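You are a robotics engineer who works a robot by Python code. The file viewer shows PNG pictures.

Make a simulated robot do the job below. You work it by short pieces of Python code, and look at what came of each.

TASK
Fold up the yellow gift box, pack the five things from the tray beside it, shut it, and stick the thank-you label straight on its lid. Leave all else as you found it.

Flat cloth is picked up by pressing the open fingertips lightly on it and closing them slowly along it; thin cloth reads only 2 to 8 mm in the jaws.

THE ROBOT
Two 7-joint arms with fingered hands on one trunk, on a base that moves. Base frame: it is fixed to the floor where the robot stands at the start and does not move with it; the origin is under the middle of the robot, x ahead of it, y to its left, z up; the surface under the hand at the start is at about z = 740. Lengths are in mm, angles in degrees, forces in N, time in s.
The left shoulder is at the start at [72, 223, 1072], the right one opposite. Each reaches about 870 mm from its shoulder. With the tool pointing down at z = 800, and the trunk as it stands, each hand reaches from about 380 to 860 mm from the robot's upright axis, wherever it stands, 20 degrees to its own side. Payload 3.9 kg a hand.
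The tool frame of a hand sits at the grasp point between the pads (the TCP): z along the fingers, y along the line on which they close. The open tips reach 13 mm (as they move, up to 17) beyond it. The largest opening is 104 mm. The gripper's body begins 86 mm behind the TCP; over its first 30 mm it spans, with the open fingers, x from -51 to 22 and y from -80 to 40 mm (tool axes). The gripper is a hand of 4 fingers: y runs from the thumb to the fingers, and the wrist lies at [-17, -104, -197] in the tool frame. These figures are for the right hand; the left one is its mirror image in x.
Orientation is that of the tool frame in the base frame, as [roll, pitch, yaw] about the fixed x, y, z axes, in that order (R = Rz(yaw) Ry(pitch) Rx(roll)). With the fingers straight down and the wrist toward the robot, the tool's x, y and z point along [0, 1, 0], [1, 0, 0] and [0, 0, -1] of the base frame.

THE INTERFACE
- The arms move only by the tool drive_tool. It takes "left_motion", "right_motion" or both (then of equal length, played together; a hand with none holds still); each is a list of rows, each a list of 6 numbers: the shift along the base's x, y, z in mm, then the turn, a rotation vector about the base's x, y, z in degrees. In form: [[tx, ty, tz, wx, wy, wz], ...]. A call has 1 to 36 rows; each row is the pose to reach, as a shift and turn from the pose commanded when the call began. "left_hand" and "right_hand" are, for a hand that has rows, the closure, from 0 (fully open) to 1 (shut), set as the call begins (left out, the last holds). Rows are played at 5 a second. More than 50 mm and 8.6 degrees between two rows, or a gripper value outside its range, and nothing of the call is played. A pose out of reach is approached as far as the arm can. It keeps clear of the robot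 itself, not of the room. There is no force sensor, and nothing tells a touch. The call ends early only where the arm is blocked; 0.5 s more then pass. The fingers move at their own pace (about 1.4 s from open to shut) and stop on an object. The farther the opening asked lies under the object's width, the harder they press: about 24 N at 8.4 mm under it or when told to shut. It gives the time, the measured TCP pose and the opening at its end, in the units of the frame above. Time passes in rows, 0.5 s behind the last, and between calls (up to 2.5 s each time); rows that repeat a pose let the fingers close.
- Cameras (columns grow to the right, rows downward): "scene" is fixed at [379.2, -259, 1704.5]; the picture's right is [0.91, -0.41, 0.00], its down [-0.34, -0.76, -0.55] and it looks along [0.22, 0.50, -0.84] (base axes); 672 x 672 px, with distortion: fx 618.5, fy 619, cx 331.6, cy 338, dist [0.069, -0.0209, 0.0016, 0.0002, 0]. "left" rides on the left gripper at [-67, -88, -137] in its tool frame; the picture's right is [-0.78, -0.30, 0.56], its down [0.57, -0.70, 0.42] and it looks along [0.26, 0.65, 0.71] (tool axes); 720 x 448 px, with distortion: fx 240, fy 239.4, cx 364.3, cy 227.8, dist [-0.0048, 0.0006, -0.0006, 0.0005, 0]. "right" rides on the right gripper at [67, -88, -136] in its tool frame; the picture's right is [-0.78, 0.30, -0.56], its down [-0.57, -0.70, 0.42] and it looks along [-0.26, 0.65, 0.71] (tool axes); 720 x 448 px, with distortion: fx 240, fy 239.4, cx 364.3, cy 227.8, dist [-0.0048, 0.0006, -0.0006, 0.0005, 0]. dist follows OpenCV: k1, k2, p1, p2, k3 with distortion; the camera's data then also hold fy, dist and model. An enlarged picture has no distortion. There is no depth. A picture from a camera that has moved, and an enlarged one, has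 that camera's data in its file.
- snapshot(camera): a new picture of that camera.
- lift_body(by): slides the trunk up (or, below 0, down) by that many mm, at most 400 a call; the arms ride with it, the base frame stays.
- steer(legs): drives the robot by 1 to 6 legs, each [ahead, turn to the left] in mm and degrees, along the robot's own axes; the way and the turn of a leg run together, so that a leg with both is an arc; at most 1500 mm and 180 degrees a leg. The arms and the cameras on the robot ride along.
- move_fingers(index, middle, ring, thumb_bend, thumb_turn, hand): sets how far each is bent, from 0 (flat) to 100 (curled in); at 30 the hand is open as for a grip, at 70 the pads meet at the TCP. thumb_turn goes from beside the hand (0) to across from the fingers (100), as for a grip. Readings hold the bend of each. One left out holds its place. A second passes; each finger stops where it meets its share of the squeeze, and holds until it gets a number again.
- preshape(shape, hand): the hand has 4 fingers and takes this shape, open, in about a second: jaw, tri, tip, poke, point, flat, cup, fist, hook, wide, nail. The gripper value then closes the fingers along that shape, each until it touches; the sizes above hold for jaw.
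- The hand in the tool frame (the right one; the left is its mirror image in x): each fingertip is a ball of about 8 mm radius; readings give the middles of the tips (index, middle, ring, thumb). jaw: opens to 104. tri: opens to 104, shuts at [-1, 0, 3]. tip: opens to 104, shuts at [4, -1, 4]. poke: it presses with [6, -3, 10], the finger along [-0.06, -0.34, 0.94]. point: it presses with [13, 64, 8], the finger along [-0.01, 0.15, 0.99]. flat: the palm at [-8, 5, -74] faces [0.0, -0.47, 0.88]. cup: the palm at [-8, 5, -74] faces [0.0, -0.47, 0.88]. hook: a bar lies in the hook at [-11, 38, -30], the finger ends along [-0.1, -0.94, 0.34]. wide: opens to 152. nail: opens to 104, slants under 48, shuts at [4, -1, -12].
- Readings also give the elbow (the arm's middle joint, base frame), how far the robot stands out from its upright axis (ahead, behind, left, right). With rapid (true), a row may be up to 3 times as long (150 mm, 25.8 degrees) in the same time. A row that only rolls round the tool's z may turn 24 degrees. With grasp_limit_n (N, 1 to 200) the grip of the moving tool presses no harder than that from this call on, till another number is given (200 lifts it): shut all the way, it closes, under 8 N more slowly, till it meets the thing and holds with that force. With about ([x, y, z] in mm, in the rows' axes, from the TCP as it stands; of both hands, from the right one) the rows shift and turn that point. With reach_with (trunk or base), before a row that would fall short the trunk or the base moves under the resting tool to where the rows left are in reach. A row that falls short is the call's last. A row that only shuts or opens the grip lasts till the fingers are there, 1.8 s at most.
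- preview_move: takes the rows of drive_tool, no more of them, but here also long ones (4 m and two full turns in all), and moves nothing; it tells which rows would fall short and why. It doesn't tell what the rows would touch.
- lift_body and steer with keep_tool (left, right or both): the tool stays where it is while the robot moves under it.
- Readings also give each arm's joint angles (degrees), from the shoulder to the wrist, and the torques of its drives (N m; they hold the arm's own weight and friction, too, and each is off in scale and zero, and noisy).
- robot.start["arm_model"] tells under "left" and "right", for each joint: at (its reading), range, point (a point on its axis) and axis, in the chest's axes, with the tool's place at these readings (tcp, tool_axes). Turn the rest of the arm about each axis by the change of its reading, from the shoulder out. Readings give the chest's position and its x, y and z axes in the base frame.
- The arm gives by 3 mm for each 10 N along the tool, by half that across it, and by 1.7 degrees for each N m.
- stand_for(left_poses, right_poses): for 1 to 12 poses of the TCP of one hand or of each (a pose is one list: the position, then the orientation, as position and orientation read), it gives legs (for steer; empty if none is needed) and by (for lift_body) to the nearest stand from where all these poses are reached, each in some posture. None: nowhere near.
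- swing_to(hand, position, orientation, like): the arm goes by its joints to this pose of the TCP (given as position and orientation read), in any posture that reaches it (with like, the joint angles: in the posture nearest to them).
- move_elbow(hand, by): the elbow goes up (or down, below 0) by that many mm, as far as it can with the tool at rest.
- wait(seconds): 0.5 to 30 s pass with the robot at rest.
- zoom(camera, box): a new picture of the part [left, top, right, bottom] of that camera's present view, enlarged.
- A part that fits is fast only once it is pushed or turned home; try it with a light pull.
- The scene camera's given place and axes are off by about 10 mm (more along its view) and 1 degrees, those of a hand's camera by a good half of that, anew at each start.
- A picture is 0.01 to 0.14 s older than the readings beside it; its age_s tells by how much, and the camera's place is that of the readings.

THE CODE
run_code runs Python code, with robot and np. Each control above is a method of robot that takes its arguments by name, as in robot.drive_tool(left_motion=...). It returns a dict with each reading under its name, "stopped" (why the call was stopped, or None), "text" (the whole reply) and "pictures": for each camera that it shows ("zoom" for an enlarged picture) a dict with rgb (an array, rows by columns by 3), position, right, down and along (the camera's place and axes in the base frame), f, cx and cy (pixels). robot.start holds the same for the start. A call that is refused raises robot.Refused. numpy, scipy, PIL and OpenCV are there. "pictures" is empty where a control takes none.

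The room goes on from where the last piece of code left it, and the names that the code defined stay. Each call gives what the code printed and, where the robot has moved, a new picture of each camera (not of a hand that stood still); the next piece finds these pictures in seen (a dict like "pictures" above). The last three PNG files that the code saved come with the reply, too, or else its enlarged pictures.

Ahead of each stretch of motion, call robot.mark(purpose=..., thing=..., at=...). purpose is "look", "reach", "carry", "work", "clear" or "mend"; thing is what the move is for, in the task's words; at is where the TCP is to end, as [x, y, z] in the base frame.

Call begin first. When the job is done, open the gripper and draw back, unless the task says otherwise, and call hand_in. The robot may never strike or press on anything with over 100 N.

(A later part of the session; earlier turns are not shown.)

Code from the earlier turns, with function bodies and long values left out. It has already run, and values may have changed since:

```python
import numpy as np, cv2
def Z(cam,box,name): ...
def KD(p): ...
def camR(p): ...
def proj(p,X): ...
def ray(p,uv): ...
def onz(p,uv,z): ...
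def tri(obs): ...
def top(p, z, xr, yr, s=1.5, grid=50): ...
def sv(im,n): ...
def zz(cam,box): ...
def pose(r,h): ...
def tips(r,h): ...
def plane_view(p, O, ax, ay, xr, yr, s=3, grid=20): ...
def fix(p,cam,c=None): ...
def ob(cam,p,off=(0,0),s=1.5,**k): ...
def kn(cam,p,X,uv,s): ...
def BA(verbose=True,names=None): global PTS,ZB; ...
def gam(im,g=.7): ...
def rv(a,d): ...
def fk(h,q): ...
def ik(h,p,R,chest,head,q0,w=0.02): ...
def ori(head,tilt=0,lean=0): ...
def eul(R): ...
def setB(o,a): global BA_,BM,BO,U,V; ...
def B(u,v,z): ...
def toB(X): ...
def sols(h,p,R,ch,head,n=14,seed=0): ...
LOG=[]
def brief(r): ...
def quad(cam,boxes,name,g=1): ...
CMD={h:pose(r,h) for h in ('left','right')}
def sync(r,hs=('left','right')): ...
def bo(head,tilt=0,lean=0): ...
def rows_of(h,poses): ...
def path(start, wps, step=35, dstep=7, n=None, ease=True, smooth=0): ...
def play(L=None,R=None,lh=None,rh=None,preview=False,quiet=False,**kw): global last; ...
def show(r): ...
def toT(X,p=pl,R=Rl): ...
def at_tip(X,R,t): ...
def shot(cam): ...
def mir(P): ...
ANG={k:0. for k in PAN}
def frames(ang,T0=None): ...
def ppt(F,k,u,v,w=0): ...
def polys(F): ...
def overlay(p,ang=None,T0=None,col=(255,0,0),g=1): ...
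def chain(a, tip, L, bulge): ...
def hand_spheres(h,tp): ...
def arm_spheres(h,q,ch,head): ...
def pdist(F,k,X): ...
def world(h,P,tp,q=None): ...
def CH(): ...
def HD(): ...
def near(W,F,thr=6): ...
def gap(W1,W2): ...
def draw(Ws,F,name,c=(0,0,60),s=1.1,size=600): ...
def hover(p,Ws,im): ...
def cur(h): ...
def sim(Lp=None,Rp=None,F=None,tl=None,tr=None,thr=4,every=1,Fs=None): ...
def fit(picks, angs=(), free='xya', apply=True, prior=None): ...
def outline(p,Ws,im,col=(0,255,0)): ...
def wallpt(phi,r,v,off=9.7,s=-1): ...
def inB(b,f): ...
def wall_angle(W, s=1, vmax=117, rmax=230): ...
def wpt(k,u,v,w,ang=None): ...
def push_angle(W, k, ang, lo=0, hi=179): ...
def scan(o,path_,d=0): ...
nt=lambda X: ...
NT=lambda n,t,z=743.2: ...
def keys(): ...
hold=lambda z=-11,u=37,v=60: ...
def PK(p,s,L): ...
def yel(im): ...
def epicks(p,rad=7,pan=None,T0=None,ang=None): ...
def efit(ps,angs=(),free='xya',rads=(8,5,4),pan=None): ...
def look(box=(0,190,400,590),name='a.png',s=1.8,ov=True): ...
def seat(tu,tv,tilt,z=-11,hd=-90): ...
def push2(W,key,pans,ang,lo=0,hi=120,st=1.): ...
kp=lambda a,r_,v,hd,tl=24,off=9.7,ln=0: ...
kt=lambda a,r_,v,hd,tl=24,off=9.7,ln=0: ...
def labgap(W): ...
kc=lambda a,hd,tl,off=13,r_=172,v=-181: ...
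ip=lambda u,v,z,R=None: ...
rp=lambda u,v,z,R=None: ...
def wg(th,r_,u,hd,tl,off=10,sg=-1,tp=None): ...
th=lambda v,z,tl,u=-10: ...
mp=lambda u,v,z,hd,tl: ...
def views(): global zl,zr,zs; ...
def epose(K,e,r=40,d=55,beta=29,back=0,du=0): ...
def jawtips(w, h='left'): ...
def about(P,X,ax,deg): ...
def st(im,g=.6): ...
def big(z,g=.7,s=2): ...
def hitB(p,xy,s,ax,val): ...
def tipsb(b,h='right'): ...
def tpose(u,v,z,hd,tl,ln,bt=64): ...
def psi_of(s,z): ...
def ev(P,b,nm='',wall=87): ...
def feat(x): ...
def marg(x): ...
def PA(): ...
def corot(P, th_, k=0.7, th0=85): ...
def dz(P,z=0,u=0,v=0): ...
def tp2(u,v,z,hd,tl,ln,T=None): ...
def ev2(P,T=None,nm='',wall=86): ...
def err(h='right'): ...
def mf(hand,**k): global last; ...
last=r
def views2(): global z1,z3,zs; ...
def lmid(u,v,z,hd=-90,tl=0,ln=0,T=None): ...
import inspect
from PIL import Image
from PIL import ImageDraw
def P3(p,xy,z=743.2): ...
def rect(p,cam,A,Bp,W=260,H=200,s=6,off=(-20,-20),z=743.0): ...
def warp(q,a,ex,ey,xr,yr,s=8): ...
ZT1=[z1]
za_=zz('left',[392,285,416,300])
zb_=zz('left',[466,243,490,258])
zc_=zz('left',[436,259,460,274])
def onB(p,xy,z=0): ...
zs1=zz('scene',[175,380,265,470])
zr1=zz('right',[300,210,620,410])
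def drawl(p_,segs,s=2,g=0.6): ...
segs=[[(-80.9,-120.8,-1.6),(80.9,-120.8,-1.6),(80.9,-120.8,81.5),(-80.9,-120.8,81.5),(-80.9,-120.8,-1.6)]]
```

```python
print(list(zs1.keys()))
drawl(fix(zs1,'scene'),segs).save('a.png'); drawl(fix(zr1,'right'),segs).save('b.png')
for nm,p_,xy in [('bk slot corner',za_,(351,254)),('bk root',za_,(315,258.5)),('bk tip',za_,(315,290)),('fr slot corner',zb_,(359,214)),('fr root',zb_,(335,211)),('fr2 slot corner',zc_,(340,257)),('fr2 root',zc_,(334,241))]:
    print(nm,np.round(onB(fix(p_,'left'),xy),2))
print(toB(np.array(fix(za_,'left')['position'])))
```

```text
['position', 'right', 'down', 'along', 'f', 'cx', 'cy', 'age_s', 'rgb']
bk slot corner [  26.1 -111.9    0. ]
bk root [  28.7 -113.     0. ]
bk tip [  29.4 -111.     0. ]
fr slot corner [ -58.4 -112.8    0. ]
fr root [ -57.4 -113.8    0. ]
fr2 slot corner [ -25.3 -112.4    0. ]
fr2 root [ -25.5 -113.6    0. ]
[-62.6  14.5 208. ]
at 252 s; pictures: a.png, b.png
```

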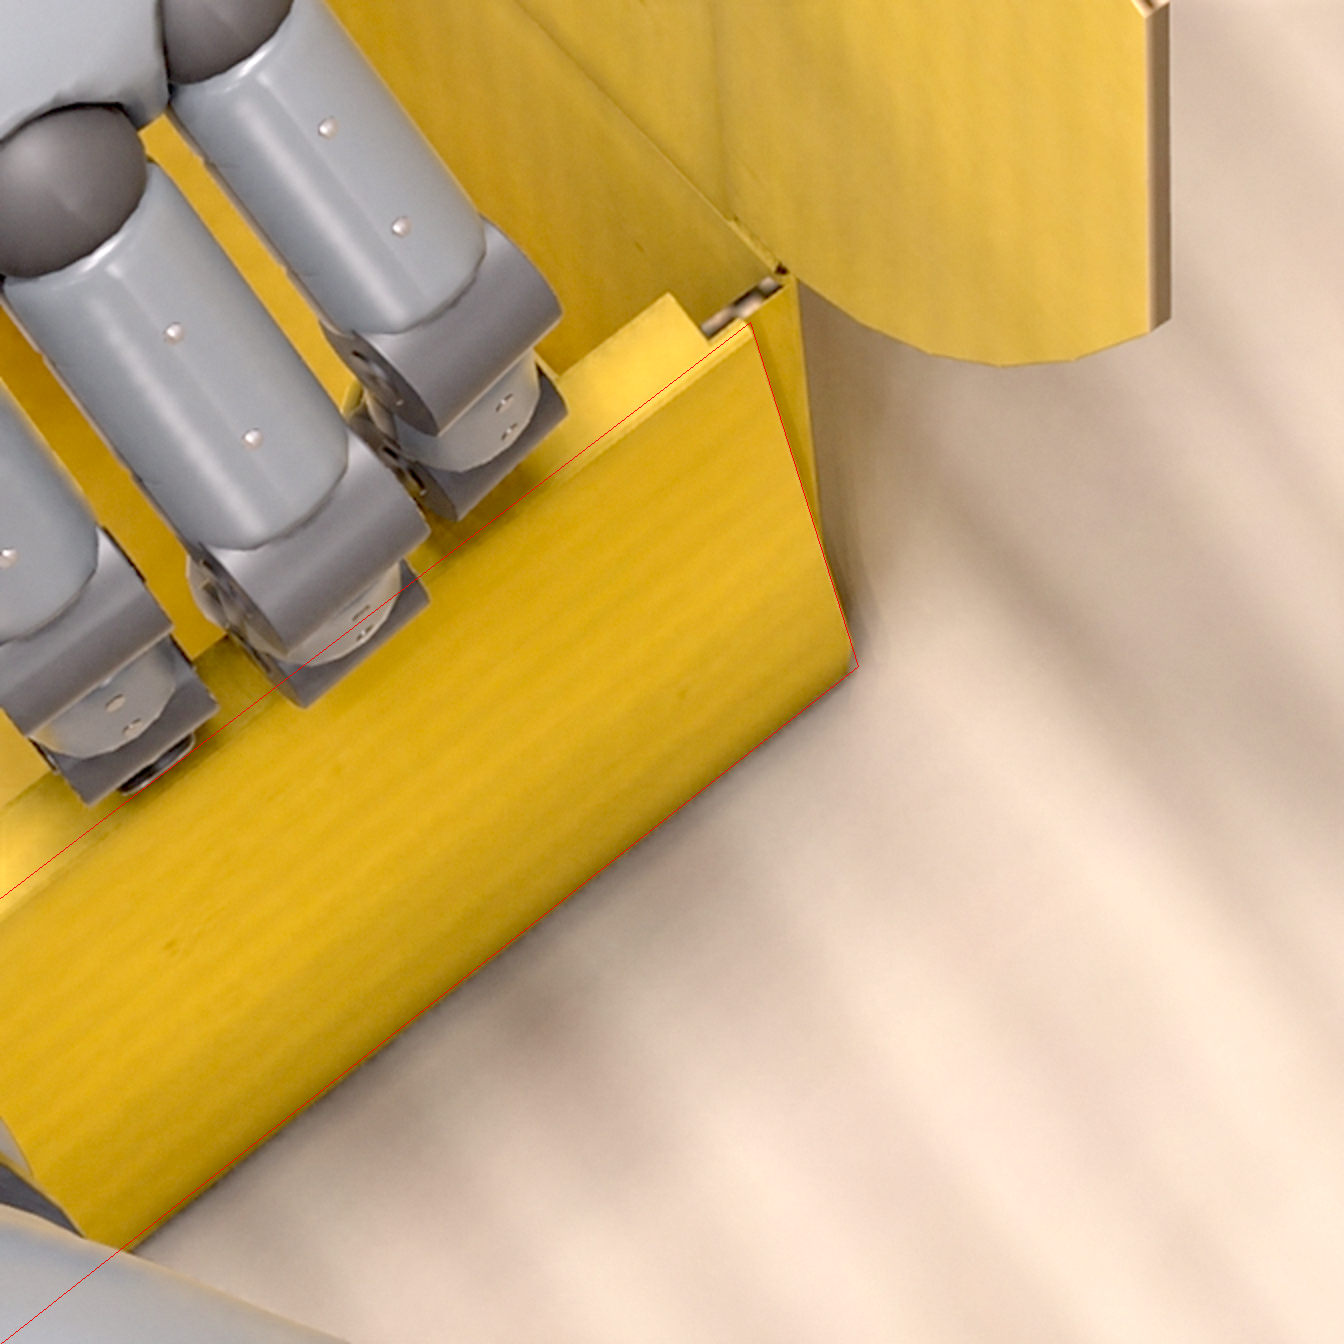

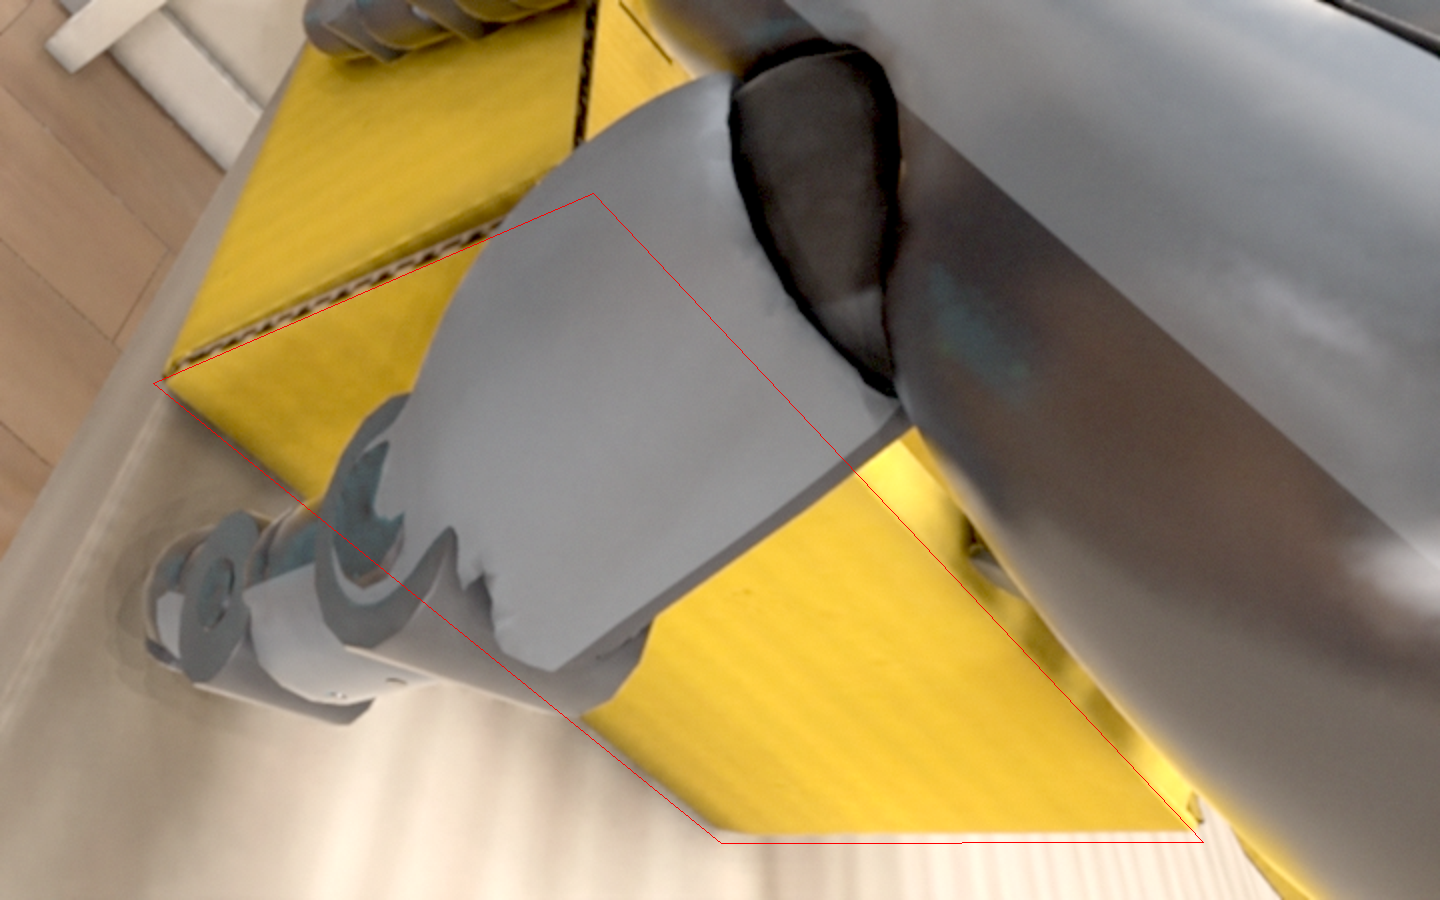

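```python
print(type(LOG),len(LOG),type(LOG[-1]))
e0=LOG[-1]
print(e0.keys() if isinstance(e0,dict) else [type(x) for x in e0])
for e in LOG[-34:]:
    r_=e if isinstance(e,dict) else [x for x in e if isinstance(x,dict)][0]
    try:
        tr_=np.array([toB(x) for x in tips(r_,'right')]); tl_=np.array([toB(x) for x in tips(r_,'left')])
        print(r_['time_s'],r_['right_bend'],'ring',np.round(tr_[2],1),'th',np.round(tr_[3],1),'d',round(tr_[2,1]-tr_[3,1],1),'| Lidx',np.round(tl_[0],1),'Lmid',np.round(tl_[1],1))
    except Exception as ex: print('x',ex)
```

```text
<class 'list'> 95 <class 'dict'>
dict_keys(['stopped', 'text', 'time_s', 'left_position', 'left_orientation', 'left_width', 'left_shape', 'left_bend', 'left_fingertips', 'left_joint angles', 'left_joint torques', 'left_elbow', 'right_position', 'right_orientation', 'right_width', 'right_shape', 'right_bend', 'right_fingertips', 'right_joint angles', 'right_joint torques', 'right_elbow', 'trunk travel left (down, up)', 'robot x, y, heading', 'stands out', 'chest position', 'chest axes', 'pictures'])
208.3 [30.0, 30.0, 28.0, 65.0, 100.0] ring [-147.2 -178.8  111.2] th [-118.4 -222.    41.3] d 43.2 | Lidx [-34.6 111.3  33.2] Lmid [-20.1 112.   44.9]
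209.6 [30.0, 7.0, 49.0, 67.0, 100.0] ring [-130.7 -193.3   94.4] th [-120.7 -221.2   43. ] d 28.0 | Lidx [-34.6 111.4  33.1] Lmid [-20.  112.1  44.8]
211.9 [30.0, 0.0, 49.0, 66.0, 100.0] ring [-132.9  -79.   104.3] th [-121.1 -130.    73.8] d 50.9 | Lidx [-34.6 111.3  33.1] Lmid [-20.1 112.   44.8]
213.7 [30.0, 0.0, 52.0, 63.0, 100.0] ring [-106.1  -81.2   97.4] th [-117.6 -129.    71.4] d 47.7 | Lidx [-34.6 111.6  33.1] Lmid [-21.3 112.   45.4]
216.1 [34.0, 0.0, 49.0, 67.0, 100.0] ring [-101.9  -76.8   90. ] th [-116.  -130.3   67.4] d 53.6 | Lidx [-34.7 111.9  33.1] Lmid [-21.4 112.3  45.4]
217.1 [31.0, 0.0, 49.0, 66.0, 100.0] ring [-99.7 -74.9  75.2] th [-117.7 -126.9   62.7] d 52.0 | Lidx [-34.5 111.5  33.1] Lmid [-21.2 111.9  45.4]
218.4 [30.0, 0.0, 55.0, 65.0, 100.0] ring [-97.4 -82.3  72.6] th [-115.6 -129.9   59.4] d 47.6 | Lidx [-34.7 111.4  33.2] Lmid [-21.4 111.8  45.5]
219.4 [30.0, 0.0, 56.0, 67.0, 100.0] ring [-98.5 -81.1  64.7] th [-116.2 -131.9   51.9] d 50.8 | Lidx [-34.5 111.7  33.2] Lmid [-21.3 112.1  45.5]
220.4 [31.0, 0.0, 56.0, 69.0, 100.0] ring [-98.8 -83.6  63.1] th [-119.2 -123.7   55.6] d 40.2 | Lidx [-34.5 111.7  33.3] Lmid [-21.2 112.1  45.6]
221.8 [33.0, 0.0, 56.0, 69.0, 100.0] ring [-98.6 -83.5  63.3] th [-120.5 -122.1   55. ] d 38.6 | Lidx [-35.3 111.8  33.9] Lmid [-22.1 112.1  46.2]
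223.0 [29.0, 0.0, 56.0, 60.0, 100.0] ring [-98.7 -81.4  64.2] th [-115.8 -138.9   53.9] d 57.4 | Lidx [-35.3 111.8  33.9] Lmid [-21.1 112.4  45.1]
224.0 [30.0, 0.0, 60.0, 60.0, 100.0] ring [-97.6 -88.3  63.4] th [-113.6 -141.4   53.4] d 53.1 | Lidx [-35.9 112.7  34.3] Lmid [-21.7 112.   45.2]
225.1 [30.0, 0.0, 67.0, 55.0, 100.0] ring [-96.9 -95.4  64.9] th [-114.7 -139.2   54.9] d 43.8 | Lidx [-36.  113.2  32.1] Lmid [-21.7 112.4  43. ]
226.3 [30.0, 0.0, 71.0, 54.0, 100.0] ring [ -95.2 -100.2   65.4] th [-115.2 -139.9   53.9] d 39.6 | Lidx [-36.  113.2  32.2] Lmid [-21.8 112.4  43.1]
227.2 [30.0, 0.0, 71.0, 42.0, 100.0] ring [ -95.6 -101.4   66. ] th [-113.  -131.7   54.5] d 30.3 | Lidx [-34.9 111.8  33.2] Lmid [-20.6 111.1  44.1]
228.2 [30.0, 0.0, 71.0, 43.0, 100.0] ring [ -93.4 -103.1   64.6] th [-115.2 -130.8   52.1] d 27.7 | Lidx [-35.  112.   33.3] Lmid [-20.8 111.3  44.2]
229.4 [33.0, 0.0, 72.0, 53.0, 100.0] ring [ -93.2 -102.9   63.6] th [-115.4 -136.5   50.3] d 33.6 | Lidx [-35.3 112.2  33.2] Lmid [-21.  111.5  44.1]
230.7 [30.0, 0.0, 73.0, 60.0, 100.0] ring [ -92.2 -103.9   46.8] th [-116.3 -137.9   34.1] d 34.0 | Lidx [-35.2 112.   33.3] Lmid [-21.  111.3  44.2]
231.8 [32.0, 0.0, 75.0, 58.0, 100.0] ring [ -93.1 -111.2   49.8] th [-116.4 -136.4   37.5] d 25.2 | Lidx [-35.2 111.6  33.2] Lmid [-20.9 110.9  44.1]
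233.3 [32.0, 0.0, 75.0, 58.0, 100.0] ring [ -44.7 -113.4   47.4] th [ -67.6 -137.1   35.7] d 23.7 | Lidx [ 13.2 109.4  32.3] Lmid [ 27.6 109.1  43.4]
234.4 [30.0, 0.0, 75.0, 56.0, 100.0] ring [ -46.3 -114.6   45.2] th [ -68.6 -137.    32.1] d 22.4 | Lidx [ 13.2 109.   32.4] Lmid [ 28.  108.2  43.6]
235.3 [30.0, 0.0, 75.0, 50.0, 100.0] ring [ -45.3 -115.4   39.3] th [ -68.7 -136.3   27.6] d 20.9 | Lidx [ 13.2 109.3  32.4] Lmid [ 28.  108.5  43.6]
236.2 [26.0, 0.0, 62.0, 50.0, 100.0] ring [-42.9 -91.1  26. ] th [ -70.4 -132.5   24.1] d 41.4 | Lidx [ 15.3 108.6  32.1] Lmid [ 28.4 107.8  43.3]
237.2 [27.0, 0.0, 62.0, 50.0, 100.0] ring [-44.3 -95.5  30.7] th [ -73.2 -133.2   30.1] d 37.8 | Lidx [ 13.5 109.   30.1] Lmid [ 26.  108.3  41.9]
238.2 [30.0, 2.0, 69.0, 50.0, 100.0] ring [ -45.7 -103.    29.9] th [ -74.5 -132.2   30.2] d 29.2 | Lidx [ 14.3 108.2  29.9] Lmid [ 26.3 108.5  41.9]
239.1 [32.0, 0.0, 71.0, 98.0, 100.0] ring [ -45.1 -107.3   31.4] th [ -73.6 -130.4   33.9] d 23.1 | Lidx [ 14.  109.7  29.5] Lmid [ 25.9 110.   41.5]
242.2 [29.0, 0.0, 71.0, 99.0, 100.0] ring [ -44.5 -106.2   26.6] th [ -74.1 -128.4   28. ] d 22.1 | Lidx [   5.5 -114.5  101.6] Lmid [  24.8 -114.3  103.1]
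243.3 [29.0, 0.0, 71.0, 99.0, 100.0] ring [ -43.1 -106.    24.5] th [ -73.2 -128.8   24.5] d 22.8 | Lidx [   3.9 -116.2   90.8] Lmid [  23.9 -113.7   90.8]
245.3 [29.0, 4.0, 63.0, 39.0, 99.0] ring [-42.6 -90.7  30.3] th [ -68.4 -155.    15.3] d 64.3 | Lidx [   3.5 -113.7   89.7] Lmid [  24.1 -112.4   92. ]
246.7 [29.0, 0.0, 56.0, 38.0, 99.0] ring [-44.9 -84.1  26.6] th [ -69.4 -156.5   13.4] d 72.4 | Lidx [   4.6 -114.6   90.6] Lmid [  24.  -113.2   91.9]
248.0 [31.0, 0.0, 60.0, 37.0, 99.0] ring [-45.8 -90.3  25.2] th [ -71.9 -155.6   13.7] d 65.2 | Lidx [   5.  -116.    90.4] Lmid [  24.1 -115.2   90.9]
249.3 [32.0, 3.0, 63.0, 46.0, 99.0] ring [-45.1 -95.   24.2] th [ -70.6 -154.8   13.3] d 59.9 | Lidx [   5.  -115.9   89.9] Lmid [  24.1 -115.    90.4]
250.6 [32.0, 0.0, 70.0, 46.0, 99.0] ring [ -46.2 -100.8   26.6] th [ -70.7 -154.6   14.6] d 53.8 | Lidx [   4.6 -115.3   90.7] Lmid [  23.9 -113.7   91.5]
251.9 [30.0, 0.0, 72.0, 46.0, 99.0] ring [ -44.2 -105.8   28.2] th [ -69.5 -152.8   14.4] d 47.0 | Lidx [   4.5 -114.9   90.6] Lmid [  24.6 -113.8   91.4]
at 252 s; pictures: none, as the robot has not moved
```

```python
zr2_=zz('right',[535,365,595,403]); sv(st(zr2_['rgb']),'a.png')
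zl2_=zz('left',[385,200,445,238]); sv(st(zl2_['rgb']),'b.png')
zl3_=zz('left',[315,245,375,283]); sv(st(zl3_['rgb']),'c.png')
```

```text
at 252 s; pictures: a.png, b.png, c.png
```

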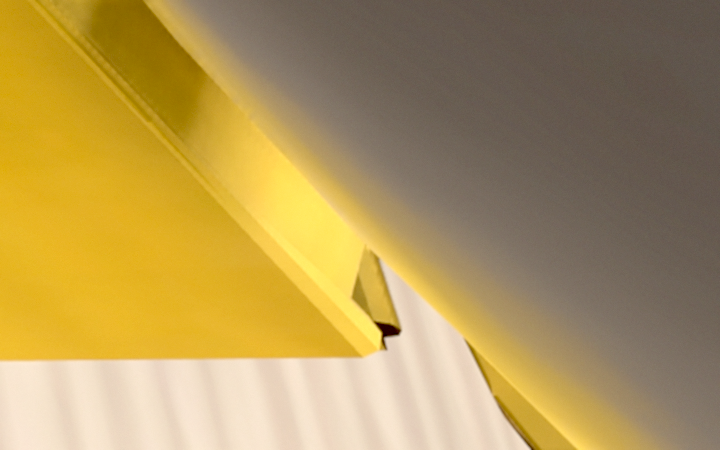

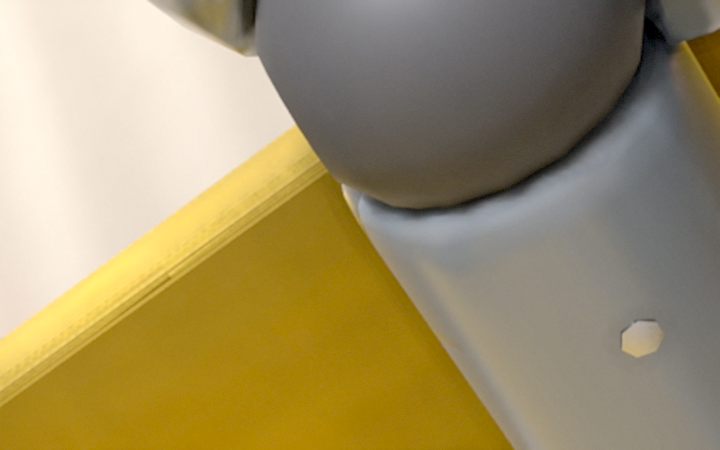

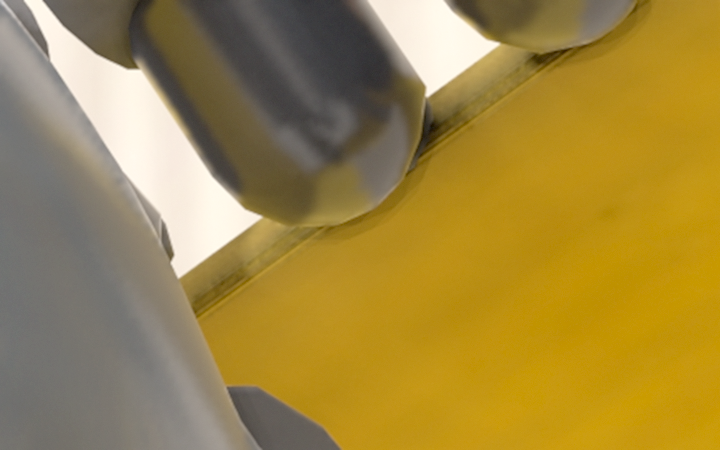

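```python
def rayB(p,xy):
    o=toB(np.array(p['position'])); d=np.array(p['along'])+np.array(p['right'])*(xy[0]-p['cx'])/p['f']+np.array(p['down'])*(xy[1]-p['cy'])/p['f']
    d=toB(np.array(p['position'])+d*100)-o
    return o,d/np.linalg.norm(d)
def onP(p,xy,ax,val):
    o,d=rayB(p,xy); return o+d*(val-o[ax])/d[ax]
q=fix(zr2_,'right')
for nm,xy,u in [('spine outer',(352,297),76.5),('spine inner',(367,245),76.5),('wall top',(361,357),80.9),('wall bevel',(380,350),80.9),('bevel2',(384,335),80.9)]:
    print(nm,np.round(onP(q,xy,0,u),2))
q=fix(zl2_,'left')
for nm,xy in [('outer sil',(150,228)),('spine/bevel',(165,256)),('bevel/flap',(178,277))]:
    o,d=rayB(q,xy); print(nm,np.round(onP(q,xy,2,82.5),2),np.round(d,3))
```

```text
spine outer [  76.5 -118.    81.8]
spine inner [  76.5 -115.2   83.4]
wall top [  80.9 -119.5   80.2]
wall bevel [  80.9 -119.1   81.3]
bevel2 [  80.9 -118.3   81.8]
outer sil [ -25.  -120.7   82.5] [ 0.2 -0.7 -0.7]
spine/bevel [ -25.1 -117.7   82.5] [ 0.2 -0.7 -0.7]
bevel/flap [ -25.4 -115.4   82.5] [ 0.2 -0.7 -0.7]
at 252 s; pictures: none, as the robot has not moved
```

```python
from scipy.spatial.transform import Rotation as Rot
def RB(r_,h):
    R=Rot.from_euler('xyz',r_[h+'_orientation'],degrees=True).as_matrix()
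    return np.array([toB(B(0,0,0)+R[:,i]*100)/100 for i in range(3)]).T
for e in LOG[-52:]:
    Rb=RB(e,'left')
    print(e['time_s'],e['left_shape'],e['left_width'],np.round(toB(np.array(e['left_position'])),1),'y',np.round(Rb[:,1],2),'z',np.round(Rb[:,2],2),np.round(e['left_joint angles']).astype(int).tolist())
print(CMD.keys(), CMD['left'])
for a in [(90,90),(84,90),(84,75)]:
    P=epose(*a,beta=38); print(a,np.round(toB(P[0]),1))
```

```text
163.1 wide 151.1 [-38.5 105.2  10.1] y [ 0.  -1.  -0.2] z [-0.   0.2 -1. ] [23, 36, -35, 109, 61, -82, -36]
165.0 wide 151.2 [-37.1 102.6  -7.4] y [ 0. -1.  0.] z [-0. -0. -1.] [17, 36, -30, 107, 68, -75, -46]
167.0 wide 151.2 [-37.2 102.1  -7.4] y [ 0. -1.  0.] z [-0. -0. -1.] [17, 36, -30, 107, 68, -75, -45]
169.3 wide 150.9 [-34.9 120.1  -6.5] y [ 0. -1.  0.] z [-0. -0. -1.] [17, 37, -28, 107, 70, -75, -48]
170.6 wide 151.3 [-34.8 119.8  -6.6] y [ 0. -1.  0.] z [-0. -0. -1.] [17, 37, -28, 107, 70, -76, -48]
173.5 wide 151.1 [-34.6 120.2  -7. ] y [ 0. -1.  0.] z [-0. -0. -1.] [17, 37, -28, 107, 70, -76, -48]
176.6 wide 151.1 [-34.6 120.9  -6.4] y [ 0. -1.  0.] z [-0. -0. -1.] [16, 37, -28, 107, 70, -75, -48]
179.9 wide 151.1 [-34.3 120.8  -6.4] y [ 0. -1.  0.] z [-0. -0. -1.] [17, 37, -28, 107, 70, -75, -48]
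183.4 wide 151.0 [-34.2 120.7  -6.3] y [ 0. -1.  0.] z [-0. -0. -1.] [16, 36, -28, 106, 70, -76, -48]
186.7 wide 151.1 [-34.8 121.7  -6.7] y [ 0. -1.  0.] z [-0. -0. -1.] [16, 36, -28, 106, 69, -76, -48]
189.2 wide 151.0 [-34.5 121.1  -6.7] y [ 0. -1.  0.] z [-0. -0. -1.] [16, 36, -28, 106, 70, -76, -48]
193.0 wide 150.9 [-17.4 133.7 105.1] y [-0.1 -1.   0. ] z [ 0.1 -0.  -1. ] [21, 42, -20, 117, 75, -84, -46]
195.8 wide 51.4 [ 35.3 138.2  61.7] y [-0.3 -0.9  0.4] z [-0.4 -0.2 -0.9] [49, 26, -22, 50, 100, -108, -79]
198.1 wide 0.1 [ 35.4 138.1  61.8] y [-0.3 -0.9  0.4] z [-0.4 -0.2 -0.9] [49, 26, -22, 50, 100, -108, -79]
199.8 wide 0.1 [  1.5 127.9  62. ] y [-0.2 -1.   0.1] z [ 0.1 -0.1 -1. ] [22, 37, -20, 104, 82, -84, -67]
201.2 wide 0.1 [-26.8 117.4  42.7] y [-0.1 -1.   0. ] z [ 0.6 -0.  -0.8] [-2, 37, -26, 128, 43, -57, -62]
203.3 wide 0.1 [-29.8 118.4  39.9] y [-0.1 -1.   0. ] z [ 0.6 -0.  -0.8] [-5, 37, -27, 129, 39, -52, -64]
205.0 wide 0.1 [-31.5 117.8  39.7] y [-0.1 -1.  -0. ] z [ 0.6 -0.  -0.8] [-5, 37, -27, 129, 39, -52, -64]
208.3 wide 0.1 [-31.4 117.4  40.5] y [-0.1 -1.  -0. ] z [ 0.6 -0.  -0.8] [-5, 37, -27, 129, 39, -52, -64]
209.6 wide 0.1 [-31.4 117.5  40.4] y [-0.1 -1.  -0. ] z [ 0.6 -0.  -0.8] [-5, 37, -27, 129, 39, -52, -64]
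211.9 wide 0.1 [-31.4 117.4  40.4] y [-0.1 -1.  -0. ] z [ 0.6 -0.  -0.8] [-5, 37, -27, 129, 39, -52, -64]
213.7 wide 0.1 [-31.4 117.8  40.4] y [-0.1 -1.  -0. ] z [ 0.6 -0.  -0.8] [-5, 37, -27, 129, 39, -52, -64]
216.1 wide 0.1 [-31.5 118.   40.4] y [-0.1 -1.  -0. ] z [ 0.6 -0.  -0.8] [-5, 37, -27, 129, 39, -52, -64]
217.1 wide 0.1 [-31.4 117.6  40.4] y [-0.1 -1.  -0. ] z [ 0.6 -0.  -0.8] [-5, 37, -27, 129, 39, -52, -64]
218.4 wide 0.1 [-31.5 117.6  40.5] y [-0.1 -1.  -0. ] z [ 0.6 -0.  -0.8] [-5, 37, -27, 129, 39, -52, -64]
219.4 wide 0.1 [-31.4 117.8  40.5] y [-0.1 -1.  -0. ] z [ 0.6 -0.  -0.8] [-5, 37, -27, 129, 39, -52, -64]
220.4 wide 0.1 [-31.3 117.8  40.6] y [-0.1 -1.  -0. ] z [ 0.6 -0.  -0.8] [-5, 37, -27, 129, 39, -52, -64]
221.8 wide 0.1 [-32.1 117.9  41.2] y [-0.1 -1.  -0. ] z [ 0.6 -0.  -0.8] [-5, 37, -27, 129, 39, -52, -64]
223.0 wide 0.1 [-32.1 117.9  41.2] y [-0.1 -1.  -0. ] z [ 0.6 -0.  -0.8] [-5, 37, -27, 129, 39, -52, -64]
224.0 wide 0.1 [-32.6 117.5  41.3] y [-0.1 -1.  -0. ] z [ 0.6 -0.  -0.8] [-5, 37, -27, 129, 39, -52, -64]
225.1 wide 0.1 [-32.7 118.   39.1] y [-0.1 -1.  -0. ] z [ 0.6 -0.  -0.8] [-5, 37, -27, 129, 39, -52, -64]
226.3 wide 0.1 [-32.7 118.   39.2] y [-0.1 -1.  -0. ] z [ 0.6 -0.  -0.8] [-5, 37, -27, 129, 39, -52, -64]
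227.2 wide 0.1 [-31.6 116.6  40.2] y [-0.1 -1.  -0. ] z [ 0.6 -0.  -0.8] [-5, 37, -27, 129, 39, -52, -64]
228.2 wide 0.1 [-31.7 116.8  40.3] y [-0.1 -1.  -0. ] z [ 0.6 -0.  -0.8] [-5, 37, -27, 129, 39, -52, -64]
229.4 wide 0.1 [-32.  117.   40.2] y [-0.1 -1.  -0. ] z [ 0.6 -0.  -0.8] [-5, 37, -27, 129, 39, -52, -64]
230.7 wide 0.1 [-32.  116.8  40.3] y [-0.1 -1.  -0. ] z [ 0.6 -0.  -0.8] [-5, 37, -27, 129, 39, -52, -64]
231.8 wide 0.1 [-31.9 116.4  40.2] y [-0.1 -1.  -0. ] z [ 0.6 -0.  -0.8] [-5, 37, -27, 129, 39, -52, -64]
233.3 wide 0.1 [ 16.5 114.2  39.3] y [-0.1 -1.  -0. ] z [ 0.6 -0.  -0.8] [4, 36, -28, 121, 43, -52, -65]
234.4 wide 0.1 [ 16.5 113.8  39.4] y [-0.1 -1.  -0. ] z [ 0.6 -0.  -0.8] [4, 36, -28, 121, 43, -52, -65]
235.3 wide 0.1 [ 16.5 114.1  39.4] y [-0.1 -1.  -0. ] z [ 0.6 -0.  -0.8] [4, 36, -28, 121, 43, -52, -65]
236.2 wide 0.1 [ 18.6 113.4  39.2] y [-0.1 -1.  -0. ] z [ 0.6 -0.  -0.8] [4, 36, -28, 121, 43, -52, -65]
237.2 wide 0.1 [ 16.4 113.8  37.3] y [-0.1 -1.  -0. ] z [ 0.7 -0.  -0.7] [2, 36, -28, 121, 40, -49, -66]
238.2 wide 0.1 [ 16.7 114.1  37.3] y [-0.1 -1.  -0. ] z [ 0.7 -0.  -0.7] [2, 36, -28, 121, 40, -49, -66]
239.1 wide 0.1 [ 16.4 115.5  36.9] y [-0.1 -1.  -0. ] z [ 0.7 -0.  -0.7] [1, 36, -28, 121, 40, -49, -66]
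242.2 wide 35.6 [ 13.4 -88.  103.6] y [ 0.  -1.   0.1] z [ 0.  -0.1 -1. ] [38, 13, -34, 96, 57, -78, -33]
243.3 wide 36.8 [ 12.1 -88.5  91.7] y [ 0.  -1.   0.1] z [ 0.  -0.1 -1. ] [36, 13, -34, 94, 57, -76, -34]
245.3 wide 35.6 [ 12.3 -86.8  91.8] y [ 0.  -1.   0.1] z [ 0.  -0.1 -1. ] [36, 13, -34, 94, 57, -76, -34]
246.7 wide 37.6 [ 12.6 -88.4  91.1] y [ 0.  -1.   0.1] z [ 0.  -0.1 -1. ] [36, 13, -34, 94, 57, -75, -35]
248.0 wide 35.7 [ 12.5 -88.6  91.5] y [ 0.  -1.   0.1] z [ 0.  -0.1 -1. ] [36, 13, -34, 94, 57, -75, -34]
249.3 wide 37.2 [ 12.4 -88.5  91. ] y [ 0.  -1.   0.1] z [ 0.  -0.1 -1. ] [36, 13, -34, 94, 57, -75, -34]
250.6 wide 36.6 [ 12.5 -88.6  91.2] y [ 0.  -1.   0.1] z [ 0.  -0.1 -1. ] [36, 13, -34, 94, 57, -75, -34]
251.9 wide 36.6 [ 12.4 -88.3  91.1] y [ 0.  -1.   0.1] z [ 0.  -0.1 -1. ] [36, 13, -34, 94, 57, -75, -34]
dict_keys(['left', 'right']) (array([352.3, 229.1, 822.1]), array([[ 0.9,  0.3,  0.1],
       [ 0.3, -0.9, -0.1],
       [ 0. ,  0.1, -1. ]]))
(90, 90) [ 24. 118.  40.]
(84, 90) [ 28.5 118.   45.5]
(84, 75) [ 30.6 132.2  45.3]
at 252 s; pictures: none, as the robot has not moved
```

```python
robot.mark(purpose='work',thing='right inner flap of the yellow gift box',at=list(np.round(dz(CMD['right'],v=-3)[0],0)))
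r=play(R=[dz(CMD['right'],v=-1.5),dz(CMD['right'],v=-3)])
z1=zz('left',[370,275,430,313]); sv(st(z1['rgb']),'a.png'); ZT1.append(z1)
z2=zz('right',[535,365,595,403]); sv(st(z2['rgb']),'b.png')
print(r['left_joint torques'],r['right_joint torques'])
```

```text
t=252.8 stopped=None base=[-190.6, 167.4, 15.5] chest=[-195.1, 169.0, 1142.7]
 left B[ 12.5 -88.6  91.2] w=36.5 bend=[55.0, 56.0, 56.0, 56.0, 100.0] q=[36, 13, -34, 94, 57, -75, -34] elbow=[-0.2, 478.9, 925.3]
 right B[ -74.1 -114.    22.5] w=88.9 bend=[30.0, 5.0, 72.0, 46.0, 99.0] q=[8, 34, -19, 115, 73, -81, -64] elbow=[42.4, -153.4, 904.2]
   left err [-1.1 -0.8 12.3] [-1.7 -0.3  0.2] tips [[4.5, -116.2, 90.5], [24.7, -114.2, 91.5], [46.3, -113.0, 95.7], [11.8, -62.1, 84.6]]
   right err [-0.4  0.7  1. ] [-0.2 -0.1  0.5] tips [[-90.3, -56.1, 26.2], [-72.7, -16.8, 48.5], [-44.9, -108.2, 28.9], [-69.4, -156.6, 15.4]]
[5.08, 2.79, -0.16, -0.73, -0.93, -2.17, -0.37] [12.4, 6.02, 7.88, 6.47, -0.79, 0.45, 0.1]
at 253 s; pictures: scene, a.png, b.png
```

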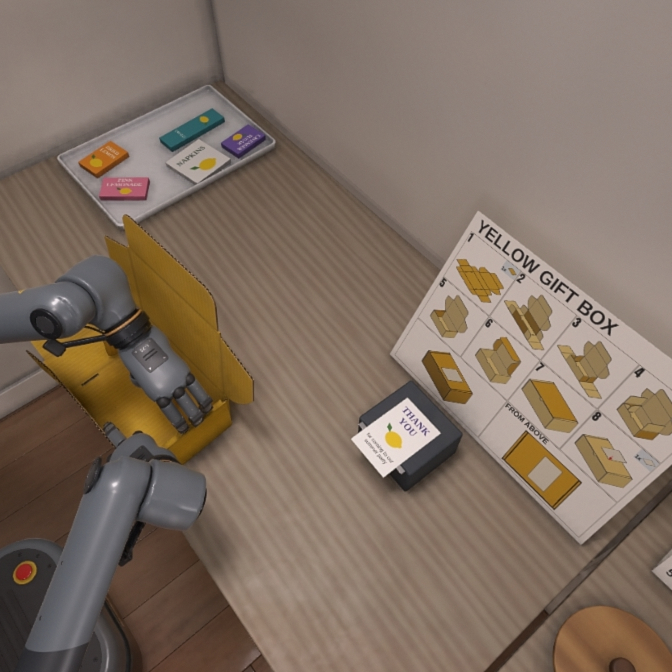

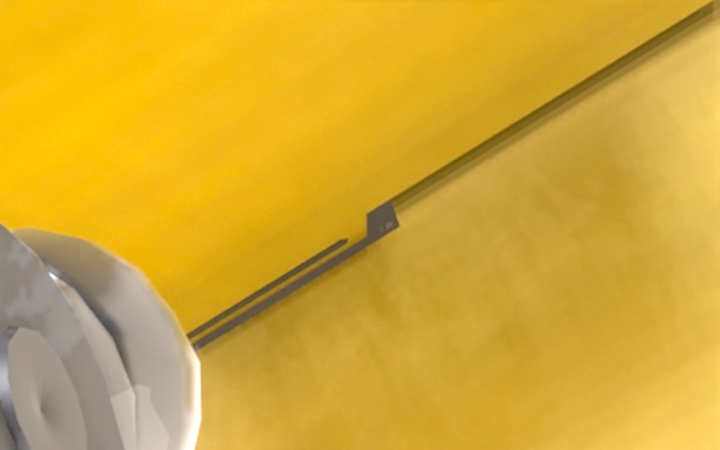

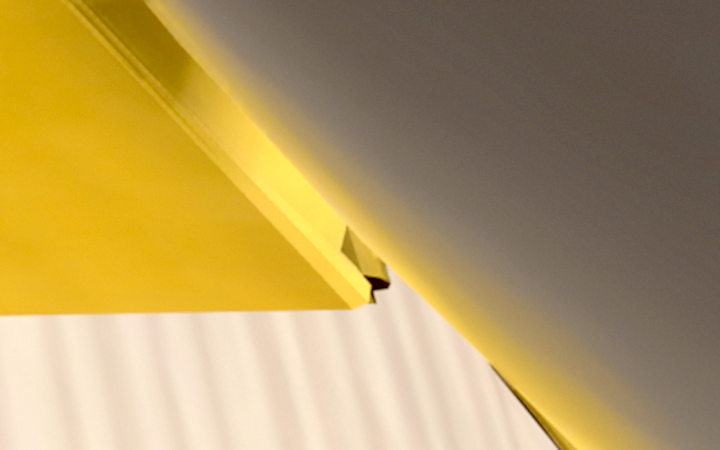

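```python
za_=zz('left',[392,283,416,298]); zb_=zz('left',[466,241,490,256]); zc_=zz('scene',[200,385,245,430])
sv(st(za_['rgb'],0.6),'a.png'); sv(st(zb_['rgb'],0.5),'b.png'); sv(st(zc_['rgb'],0.6),'c.png')
q=fix(z1,'left')
for nm,xy in [('slot corner',(399,225)),('slot end at flap',(391,201)),('root',(367,213)),('tip',(367,236))]:
    print(nm,np.round(onB(q,xy),2).tolist())
```

```text
slot corner [26.08, -112.67, 0.0]
slot end at flap [26.05, -115.09, 0.0]
root [28.59, -115.28, 0.0]
tip [29.3, -113.32, 0.0]
at 253 s; pictures: a.png, b.png, c.png
```

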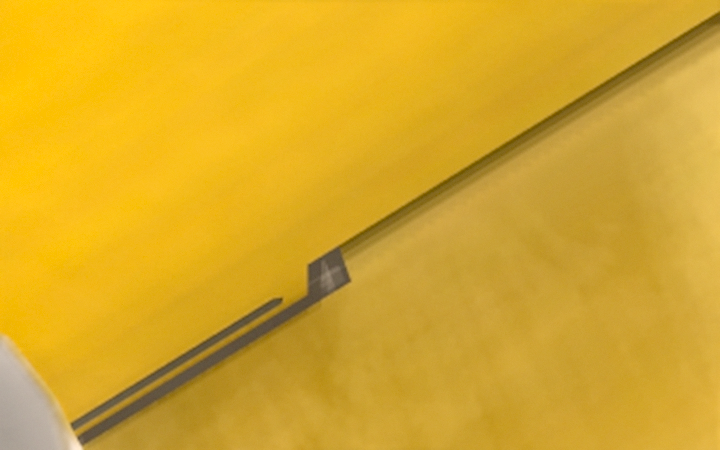

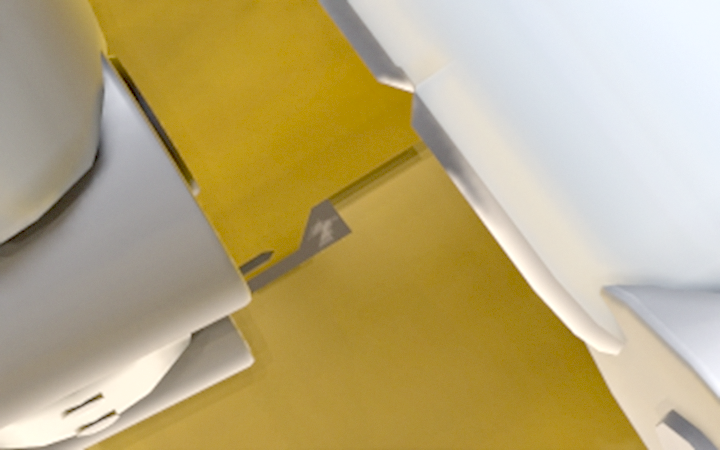

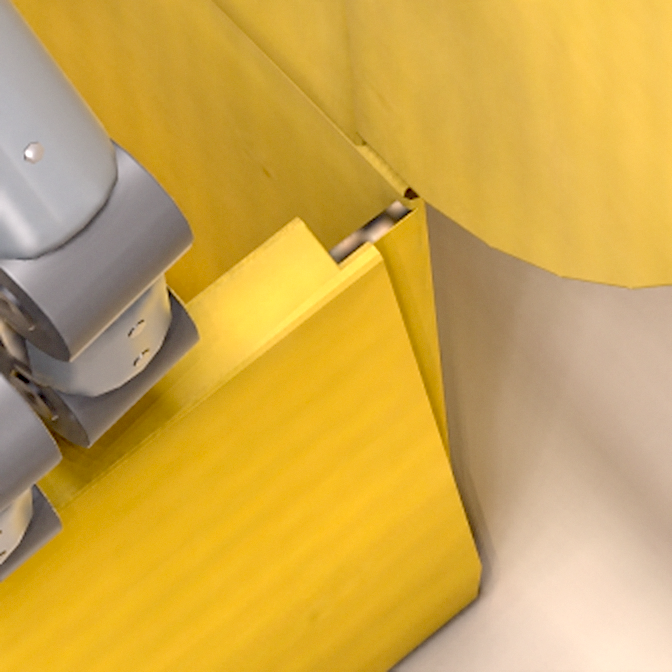

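```python
robot.mark(purpose='mend',thing='right wall of the yellow gift box',at=list(np.round(last['right_position'],0)))
r=mf('right',thumb_bend=65)
zs_=zz('scene',[20,290,170,440]); sv(st(zs_['rgb']),'a.png')
z1=zz('left',[370,275,430,313]); sv(st(z1['rgb']),'b.png')
print(sim.__doc__, path.__doc__)
P0=CMD['left']
wps=[dz(P0,z=34), epose(83.5,82,beta=25,back=62), epose(83.5,82,beta=38,back=25), epose(83.5,82,beta=38)]
for w in wps: print(np.round(toB(w[0]),1))
```

```text
t=254.1 stopped=None base=[-190.6, 167.4, 15.5] chest=[-194.9, 168.7, 1142.7]
 left B[ 11.8 -89.1  90.8] w=36.4 bend=[56.0, 56.0, 56.0, 56.0, 100.0] q=[36, 13, -34, 94, 57, -75, -34] elbow=[-0.2, 478.9, 925.3]
 right B[ -73.6 -114.4   21.9] w=60.9 bend=[32.0, 2.0, 71.0, 46.0, 100.0] q=[8, 34, -19, 115, 73, -81, -64] elbow=[41.9, -156.7, 904.5]
   left err [-1.7 -1.2 11.9] [-1.7 -0.3  0.3] tips [[4.2, -115.9, 90.6], [24.1, -114.6, 91.1], [45.7, -113.4, 95.3], [11.0, -62.5, 84.2]]
   right err [0.1 0.4 0.4] [-0.4 -0.2  0.6] tips [[-89.5, -56.6, 25.3], [-72.6, -14.4, 49.2], [-44.5, -108.5, 28.3], [-71.7, -129.0, 17.1]]
None None
[ 13.6 -87.8 112.9]
[ 10.1 129.3 104.7]
[ 16.6 127.8  67.2]
[ 29.6 125.6  45.9]
at 254 s; pictures: scene, right, a.png, b.png
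```

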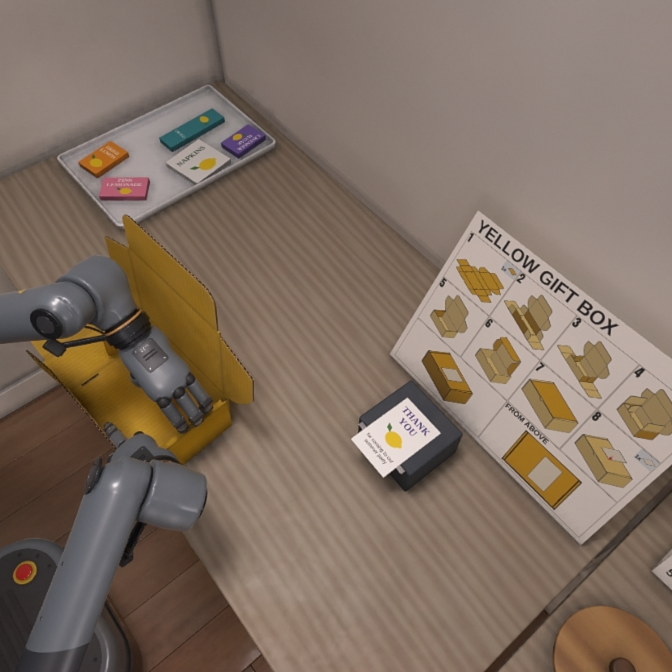

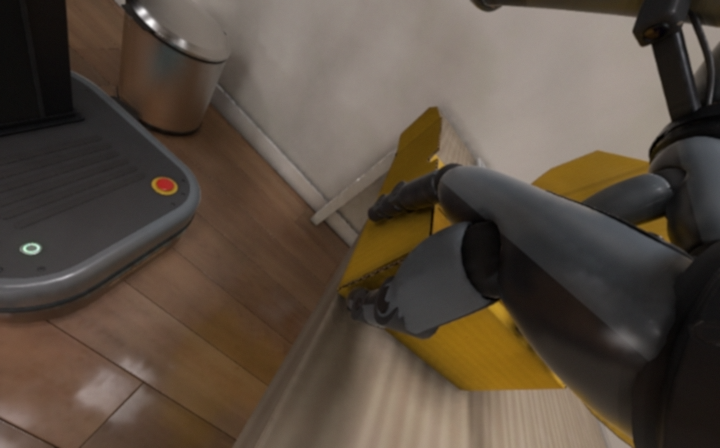

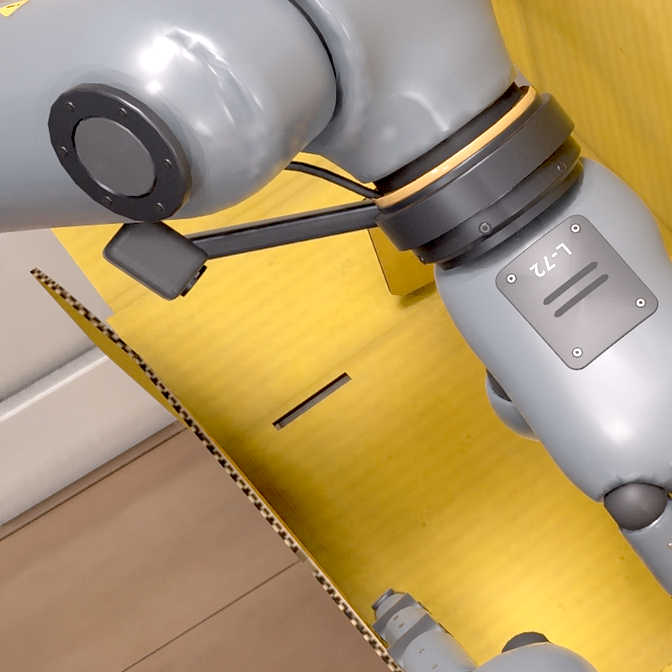

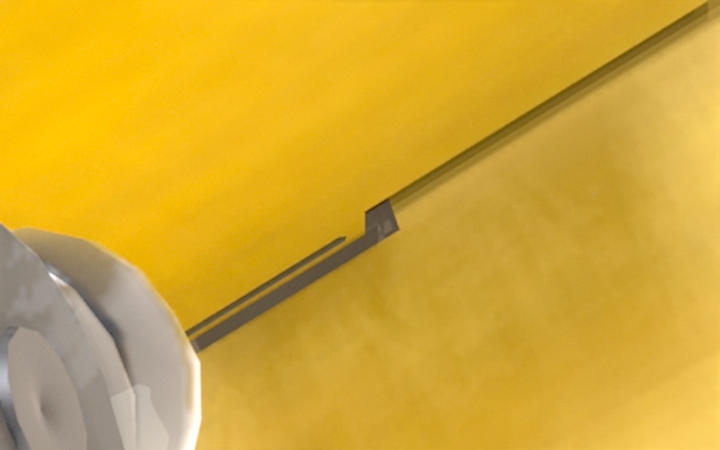

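```python
q=fix(zs_,'scene')
for xy,z_ in [((391,292),15),((401,296),11),((369,229),45)]:
    X=onB(q,xy,z_); print(np.round(X,1), 'e=',round(np.degrees(np.arctan2(80-X[0],X[1]-117)),1), 'd',round(np.hypot(80-X[0],X[1]-117),1))
A2=dict(ANG); A2.update(K=83.5,eLB=80,F=88.5,pR=64,iR=116)
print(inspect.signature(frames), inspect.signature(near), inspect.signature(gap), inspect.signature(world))
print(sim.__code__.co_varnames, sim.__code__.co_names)
```

```text
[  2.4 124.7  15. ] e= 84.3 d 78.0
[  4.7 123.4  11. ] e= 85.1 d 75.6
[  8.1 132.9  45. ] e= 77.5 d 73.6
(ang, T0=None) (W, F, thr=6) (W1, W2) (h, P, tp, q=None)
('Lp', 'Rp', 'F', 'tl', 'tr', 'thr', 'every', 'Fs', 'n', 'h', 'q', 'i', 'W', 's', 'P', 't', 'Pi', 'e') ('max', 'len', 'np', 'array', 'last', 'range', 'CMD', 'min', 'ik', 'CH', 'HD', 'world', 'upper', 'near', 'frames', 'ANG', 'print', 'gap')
at 254 s; pictures: none, as the robot has not moved
```

```python
A2.update(eLB=84)
wps=[dz(P0,z=32), (B(8,20,118),bo(-92,4,0)), epose(83.5,84,beta=22,back=62), epose(83.5,84,beta=36,back=24), epose(83.5,84,beta=38)]
Lp=path(P0,wps,step=38,dstep=7,smooth=1)
print(len(Lp))
tl_=jawtips(45,'left') ; print(np.round(tl_,1))
sim(Lp=Lp,F=frames(A2),tl=tl_,thr=8)
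r=play(L=Lp,preview=True)
print(r['text'] if isinstance(r,dict) else r)
```

```text
11
[[ -9.2  30.1   8. ]
 [ 11.   30.5   8.4]
 [ 32.2  30.5   4.4]
 [ -0.  -31.1   6.6]]
0 gap (28.2, 'idxM', 'palm')  L {'eRB/midT': 3.3, 'eRB/ringT': 5.1, 'sR/idxT': -2.7, 'sR/midT': -2.4, 'sR/ringT': 2.4, 'pR/idxT': -5.2, 'pR/midT': -5.0, 'pR/ringT': -1.2, 'iR/idxT': -2.1, 'iR/midT': -2.1, 'iR/ringT': 0.3}
1 gap (28.9, 'idxM', 'palm')  L {}
2 gap (40.4, 'idxM', 'palm')  L {}
3 gap (63.6, 'idxT', 'ringP')  L {}
4 gap (76.4, 'idxT', 'midM')  L {}
5 gap (91.2, 'idxT', 'midT')  L {}
6 gap (110.5, 'idxT', 'midT')  L {}
7 gap (120.1, 'idxM', 'midT')  L {}
8 gap (117.8, 'idxM', 'midT')  L {}
9 gap (113.7, 'idxP', 'midT')  L {}
10 gap (113.8, 'idxP', 'midT')  L {}
q {'left': array([  8.9,  32.5, -21.1, 115.5,  54.6, -64.2, -70. ]), 'right': array([  8.3,  34. , -19.1, 114.7,  73. , -80.9, -63.8])}
every row is in reach
left fingertips at the last pose, as now bent (base frame): [[299.0, 409.0, 781.0], [316.0, 413.0, 792.0], [331.0, 416.0, 806.0], [294.0, 462.0, 786.0]]
None
at 254 s; pictures: scene
```

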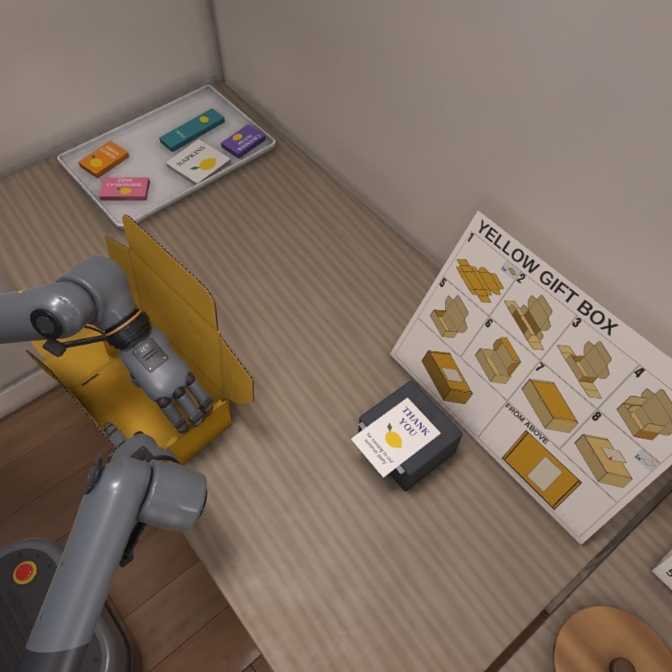

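```python
robot.mark(purpose='mend',thing='back left ear of the yellow gift box',at=list(np.round(wps[-1][0],0)))
Lp=[dz(P0,z=10),dz(P0,z=26)]+path(dz(P0,z=26),[dz(P0,z=36,v=20)]+wps[1:],step=38,dstep=7,smooth=1)
r=play(L=Lp)
z2=zz('right',[535,365,595,403]); sv(st(z2['rgb']),'a.png')
zs_=zz('scene',[150,350,270,470]); sv(st(zs_['rgb']),'b.png')
```

```text
t=257.0 stopped=None base=[-190.6, 167.4, 15.5] chest=[-193.9, 168.2, 1142.1]
 left B[ 26.7 126.3  45. ] w=36.7 bend=[56.0, 56.0, 56.0, 56.0, 100.0] q=[8, 33, -21, 116, 55, -65, -70] elbow=[-155.3, 562.0, 896.7]
 right B[ -71.4 -115.3   20.7] w=59.6 bend=[33.0, 0.0, 72.0, 48.0, 100.0] q=[8, 34, -19, 115, 73, -81, -64] elbow=[43.3, -156.3, 903.8]
   left err [-2.6  2.6 -0.9] [ 0.3  0.1 -0.1] tips [[18.4, 100.7, 37.8], [35.5, 99.5, 48.0], [52.2, 97.9, 62.2], [31.1, 153.2, 42.2]]
   right err [ 2.2 -0.6 -0.8] [-0.3 -0.1  0.2] tips [[-87.7, -57.8, 23.8], [-71.6, -9.7, 56.2], [-42.3, -109.6, 27.1], [-69.7, -130.0, 15.9]]
at 257 s; pictures: scene, left, a.png, b.png
```

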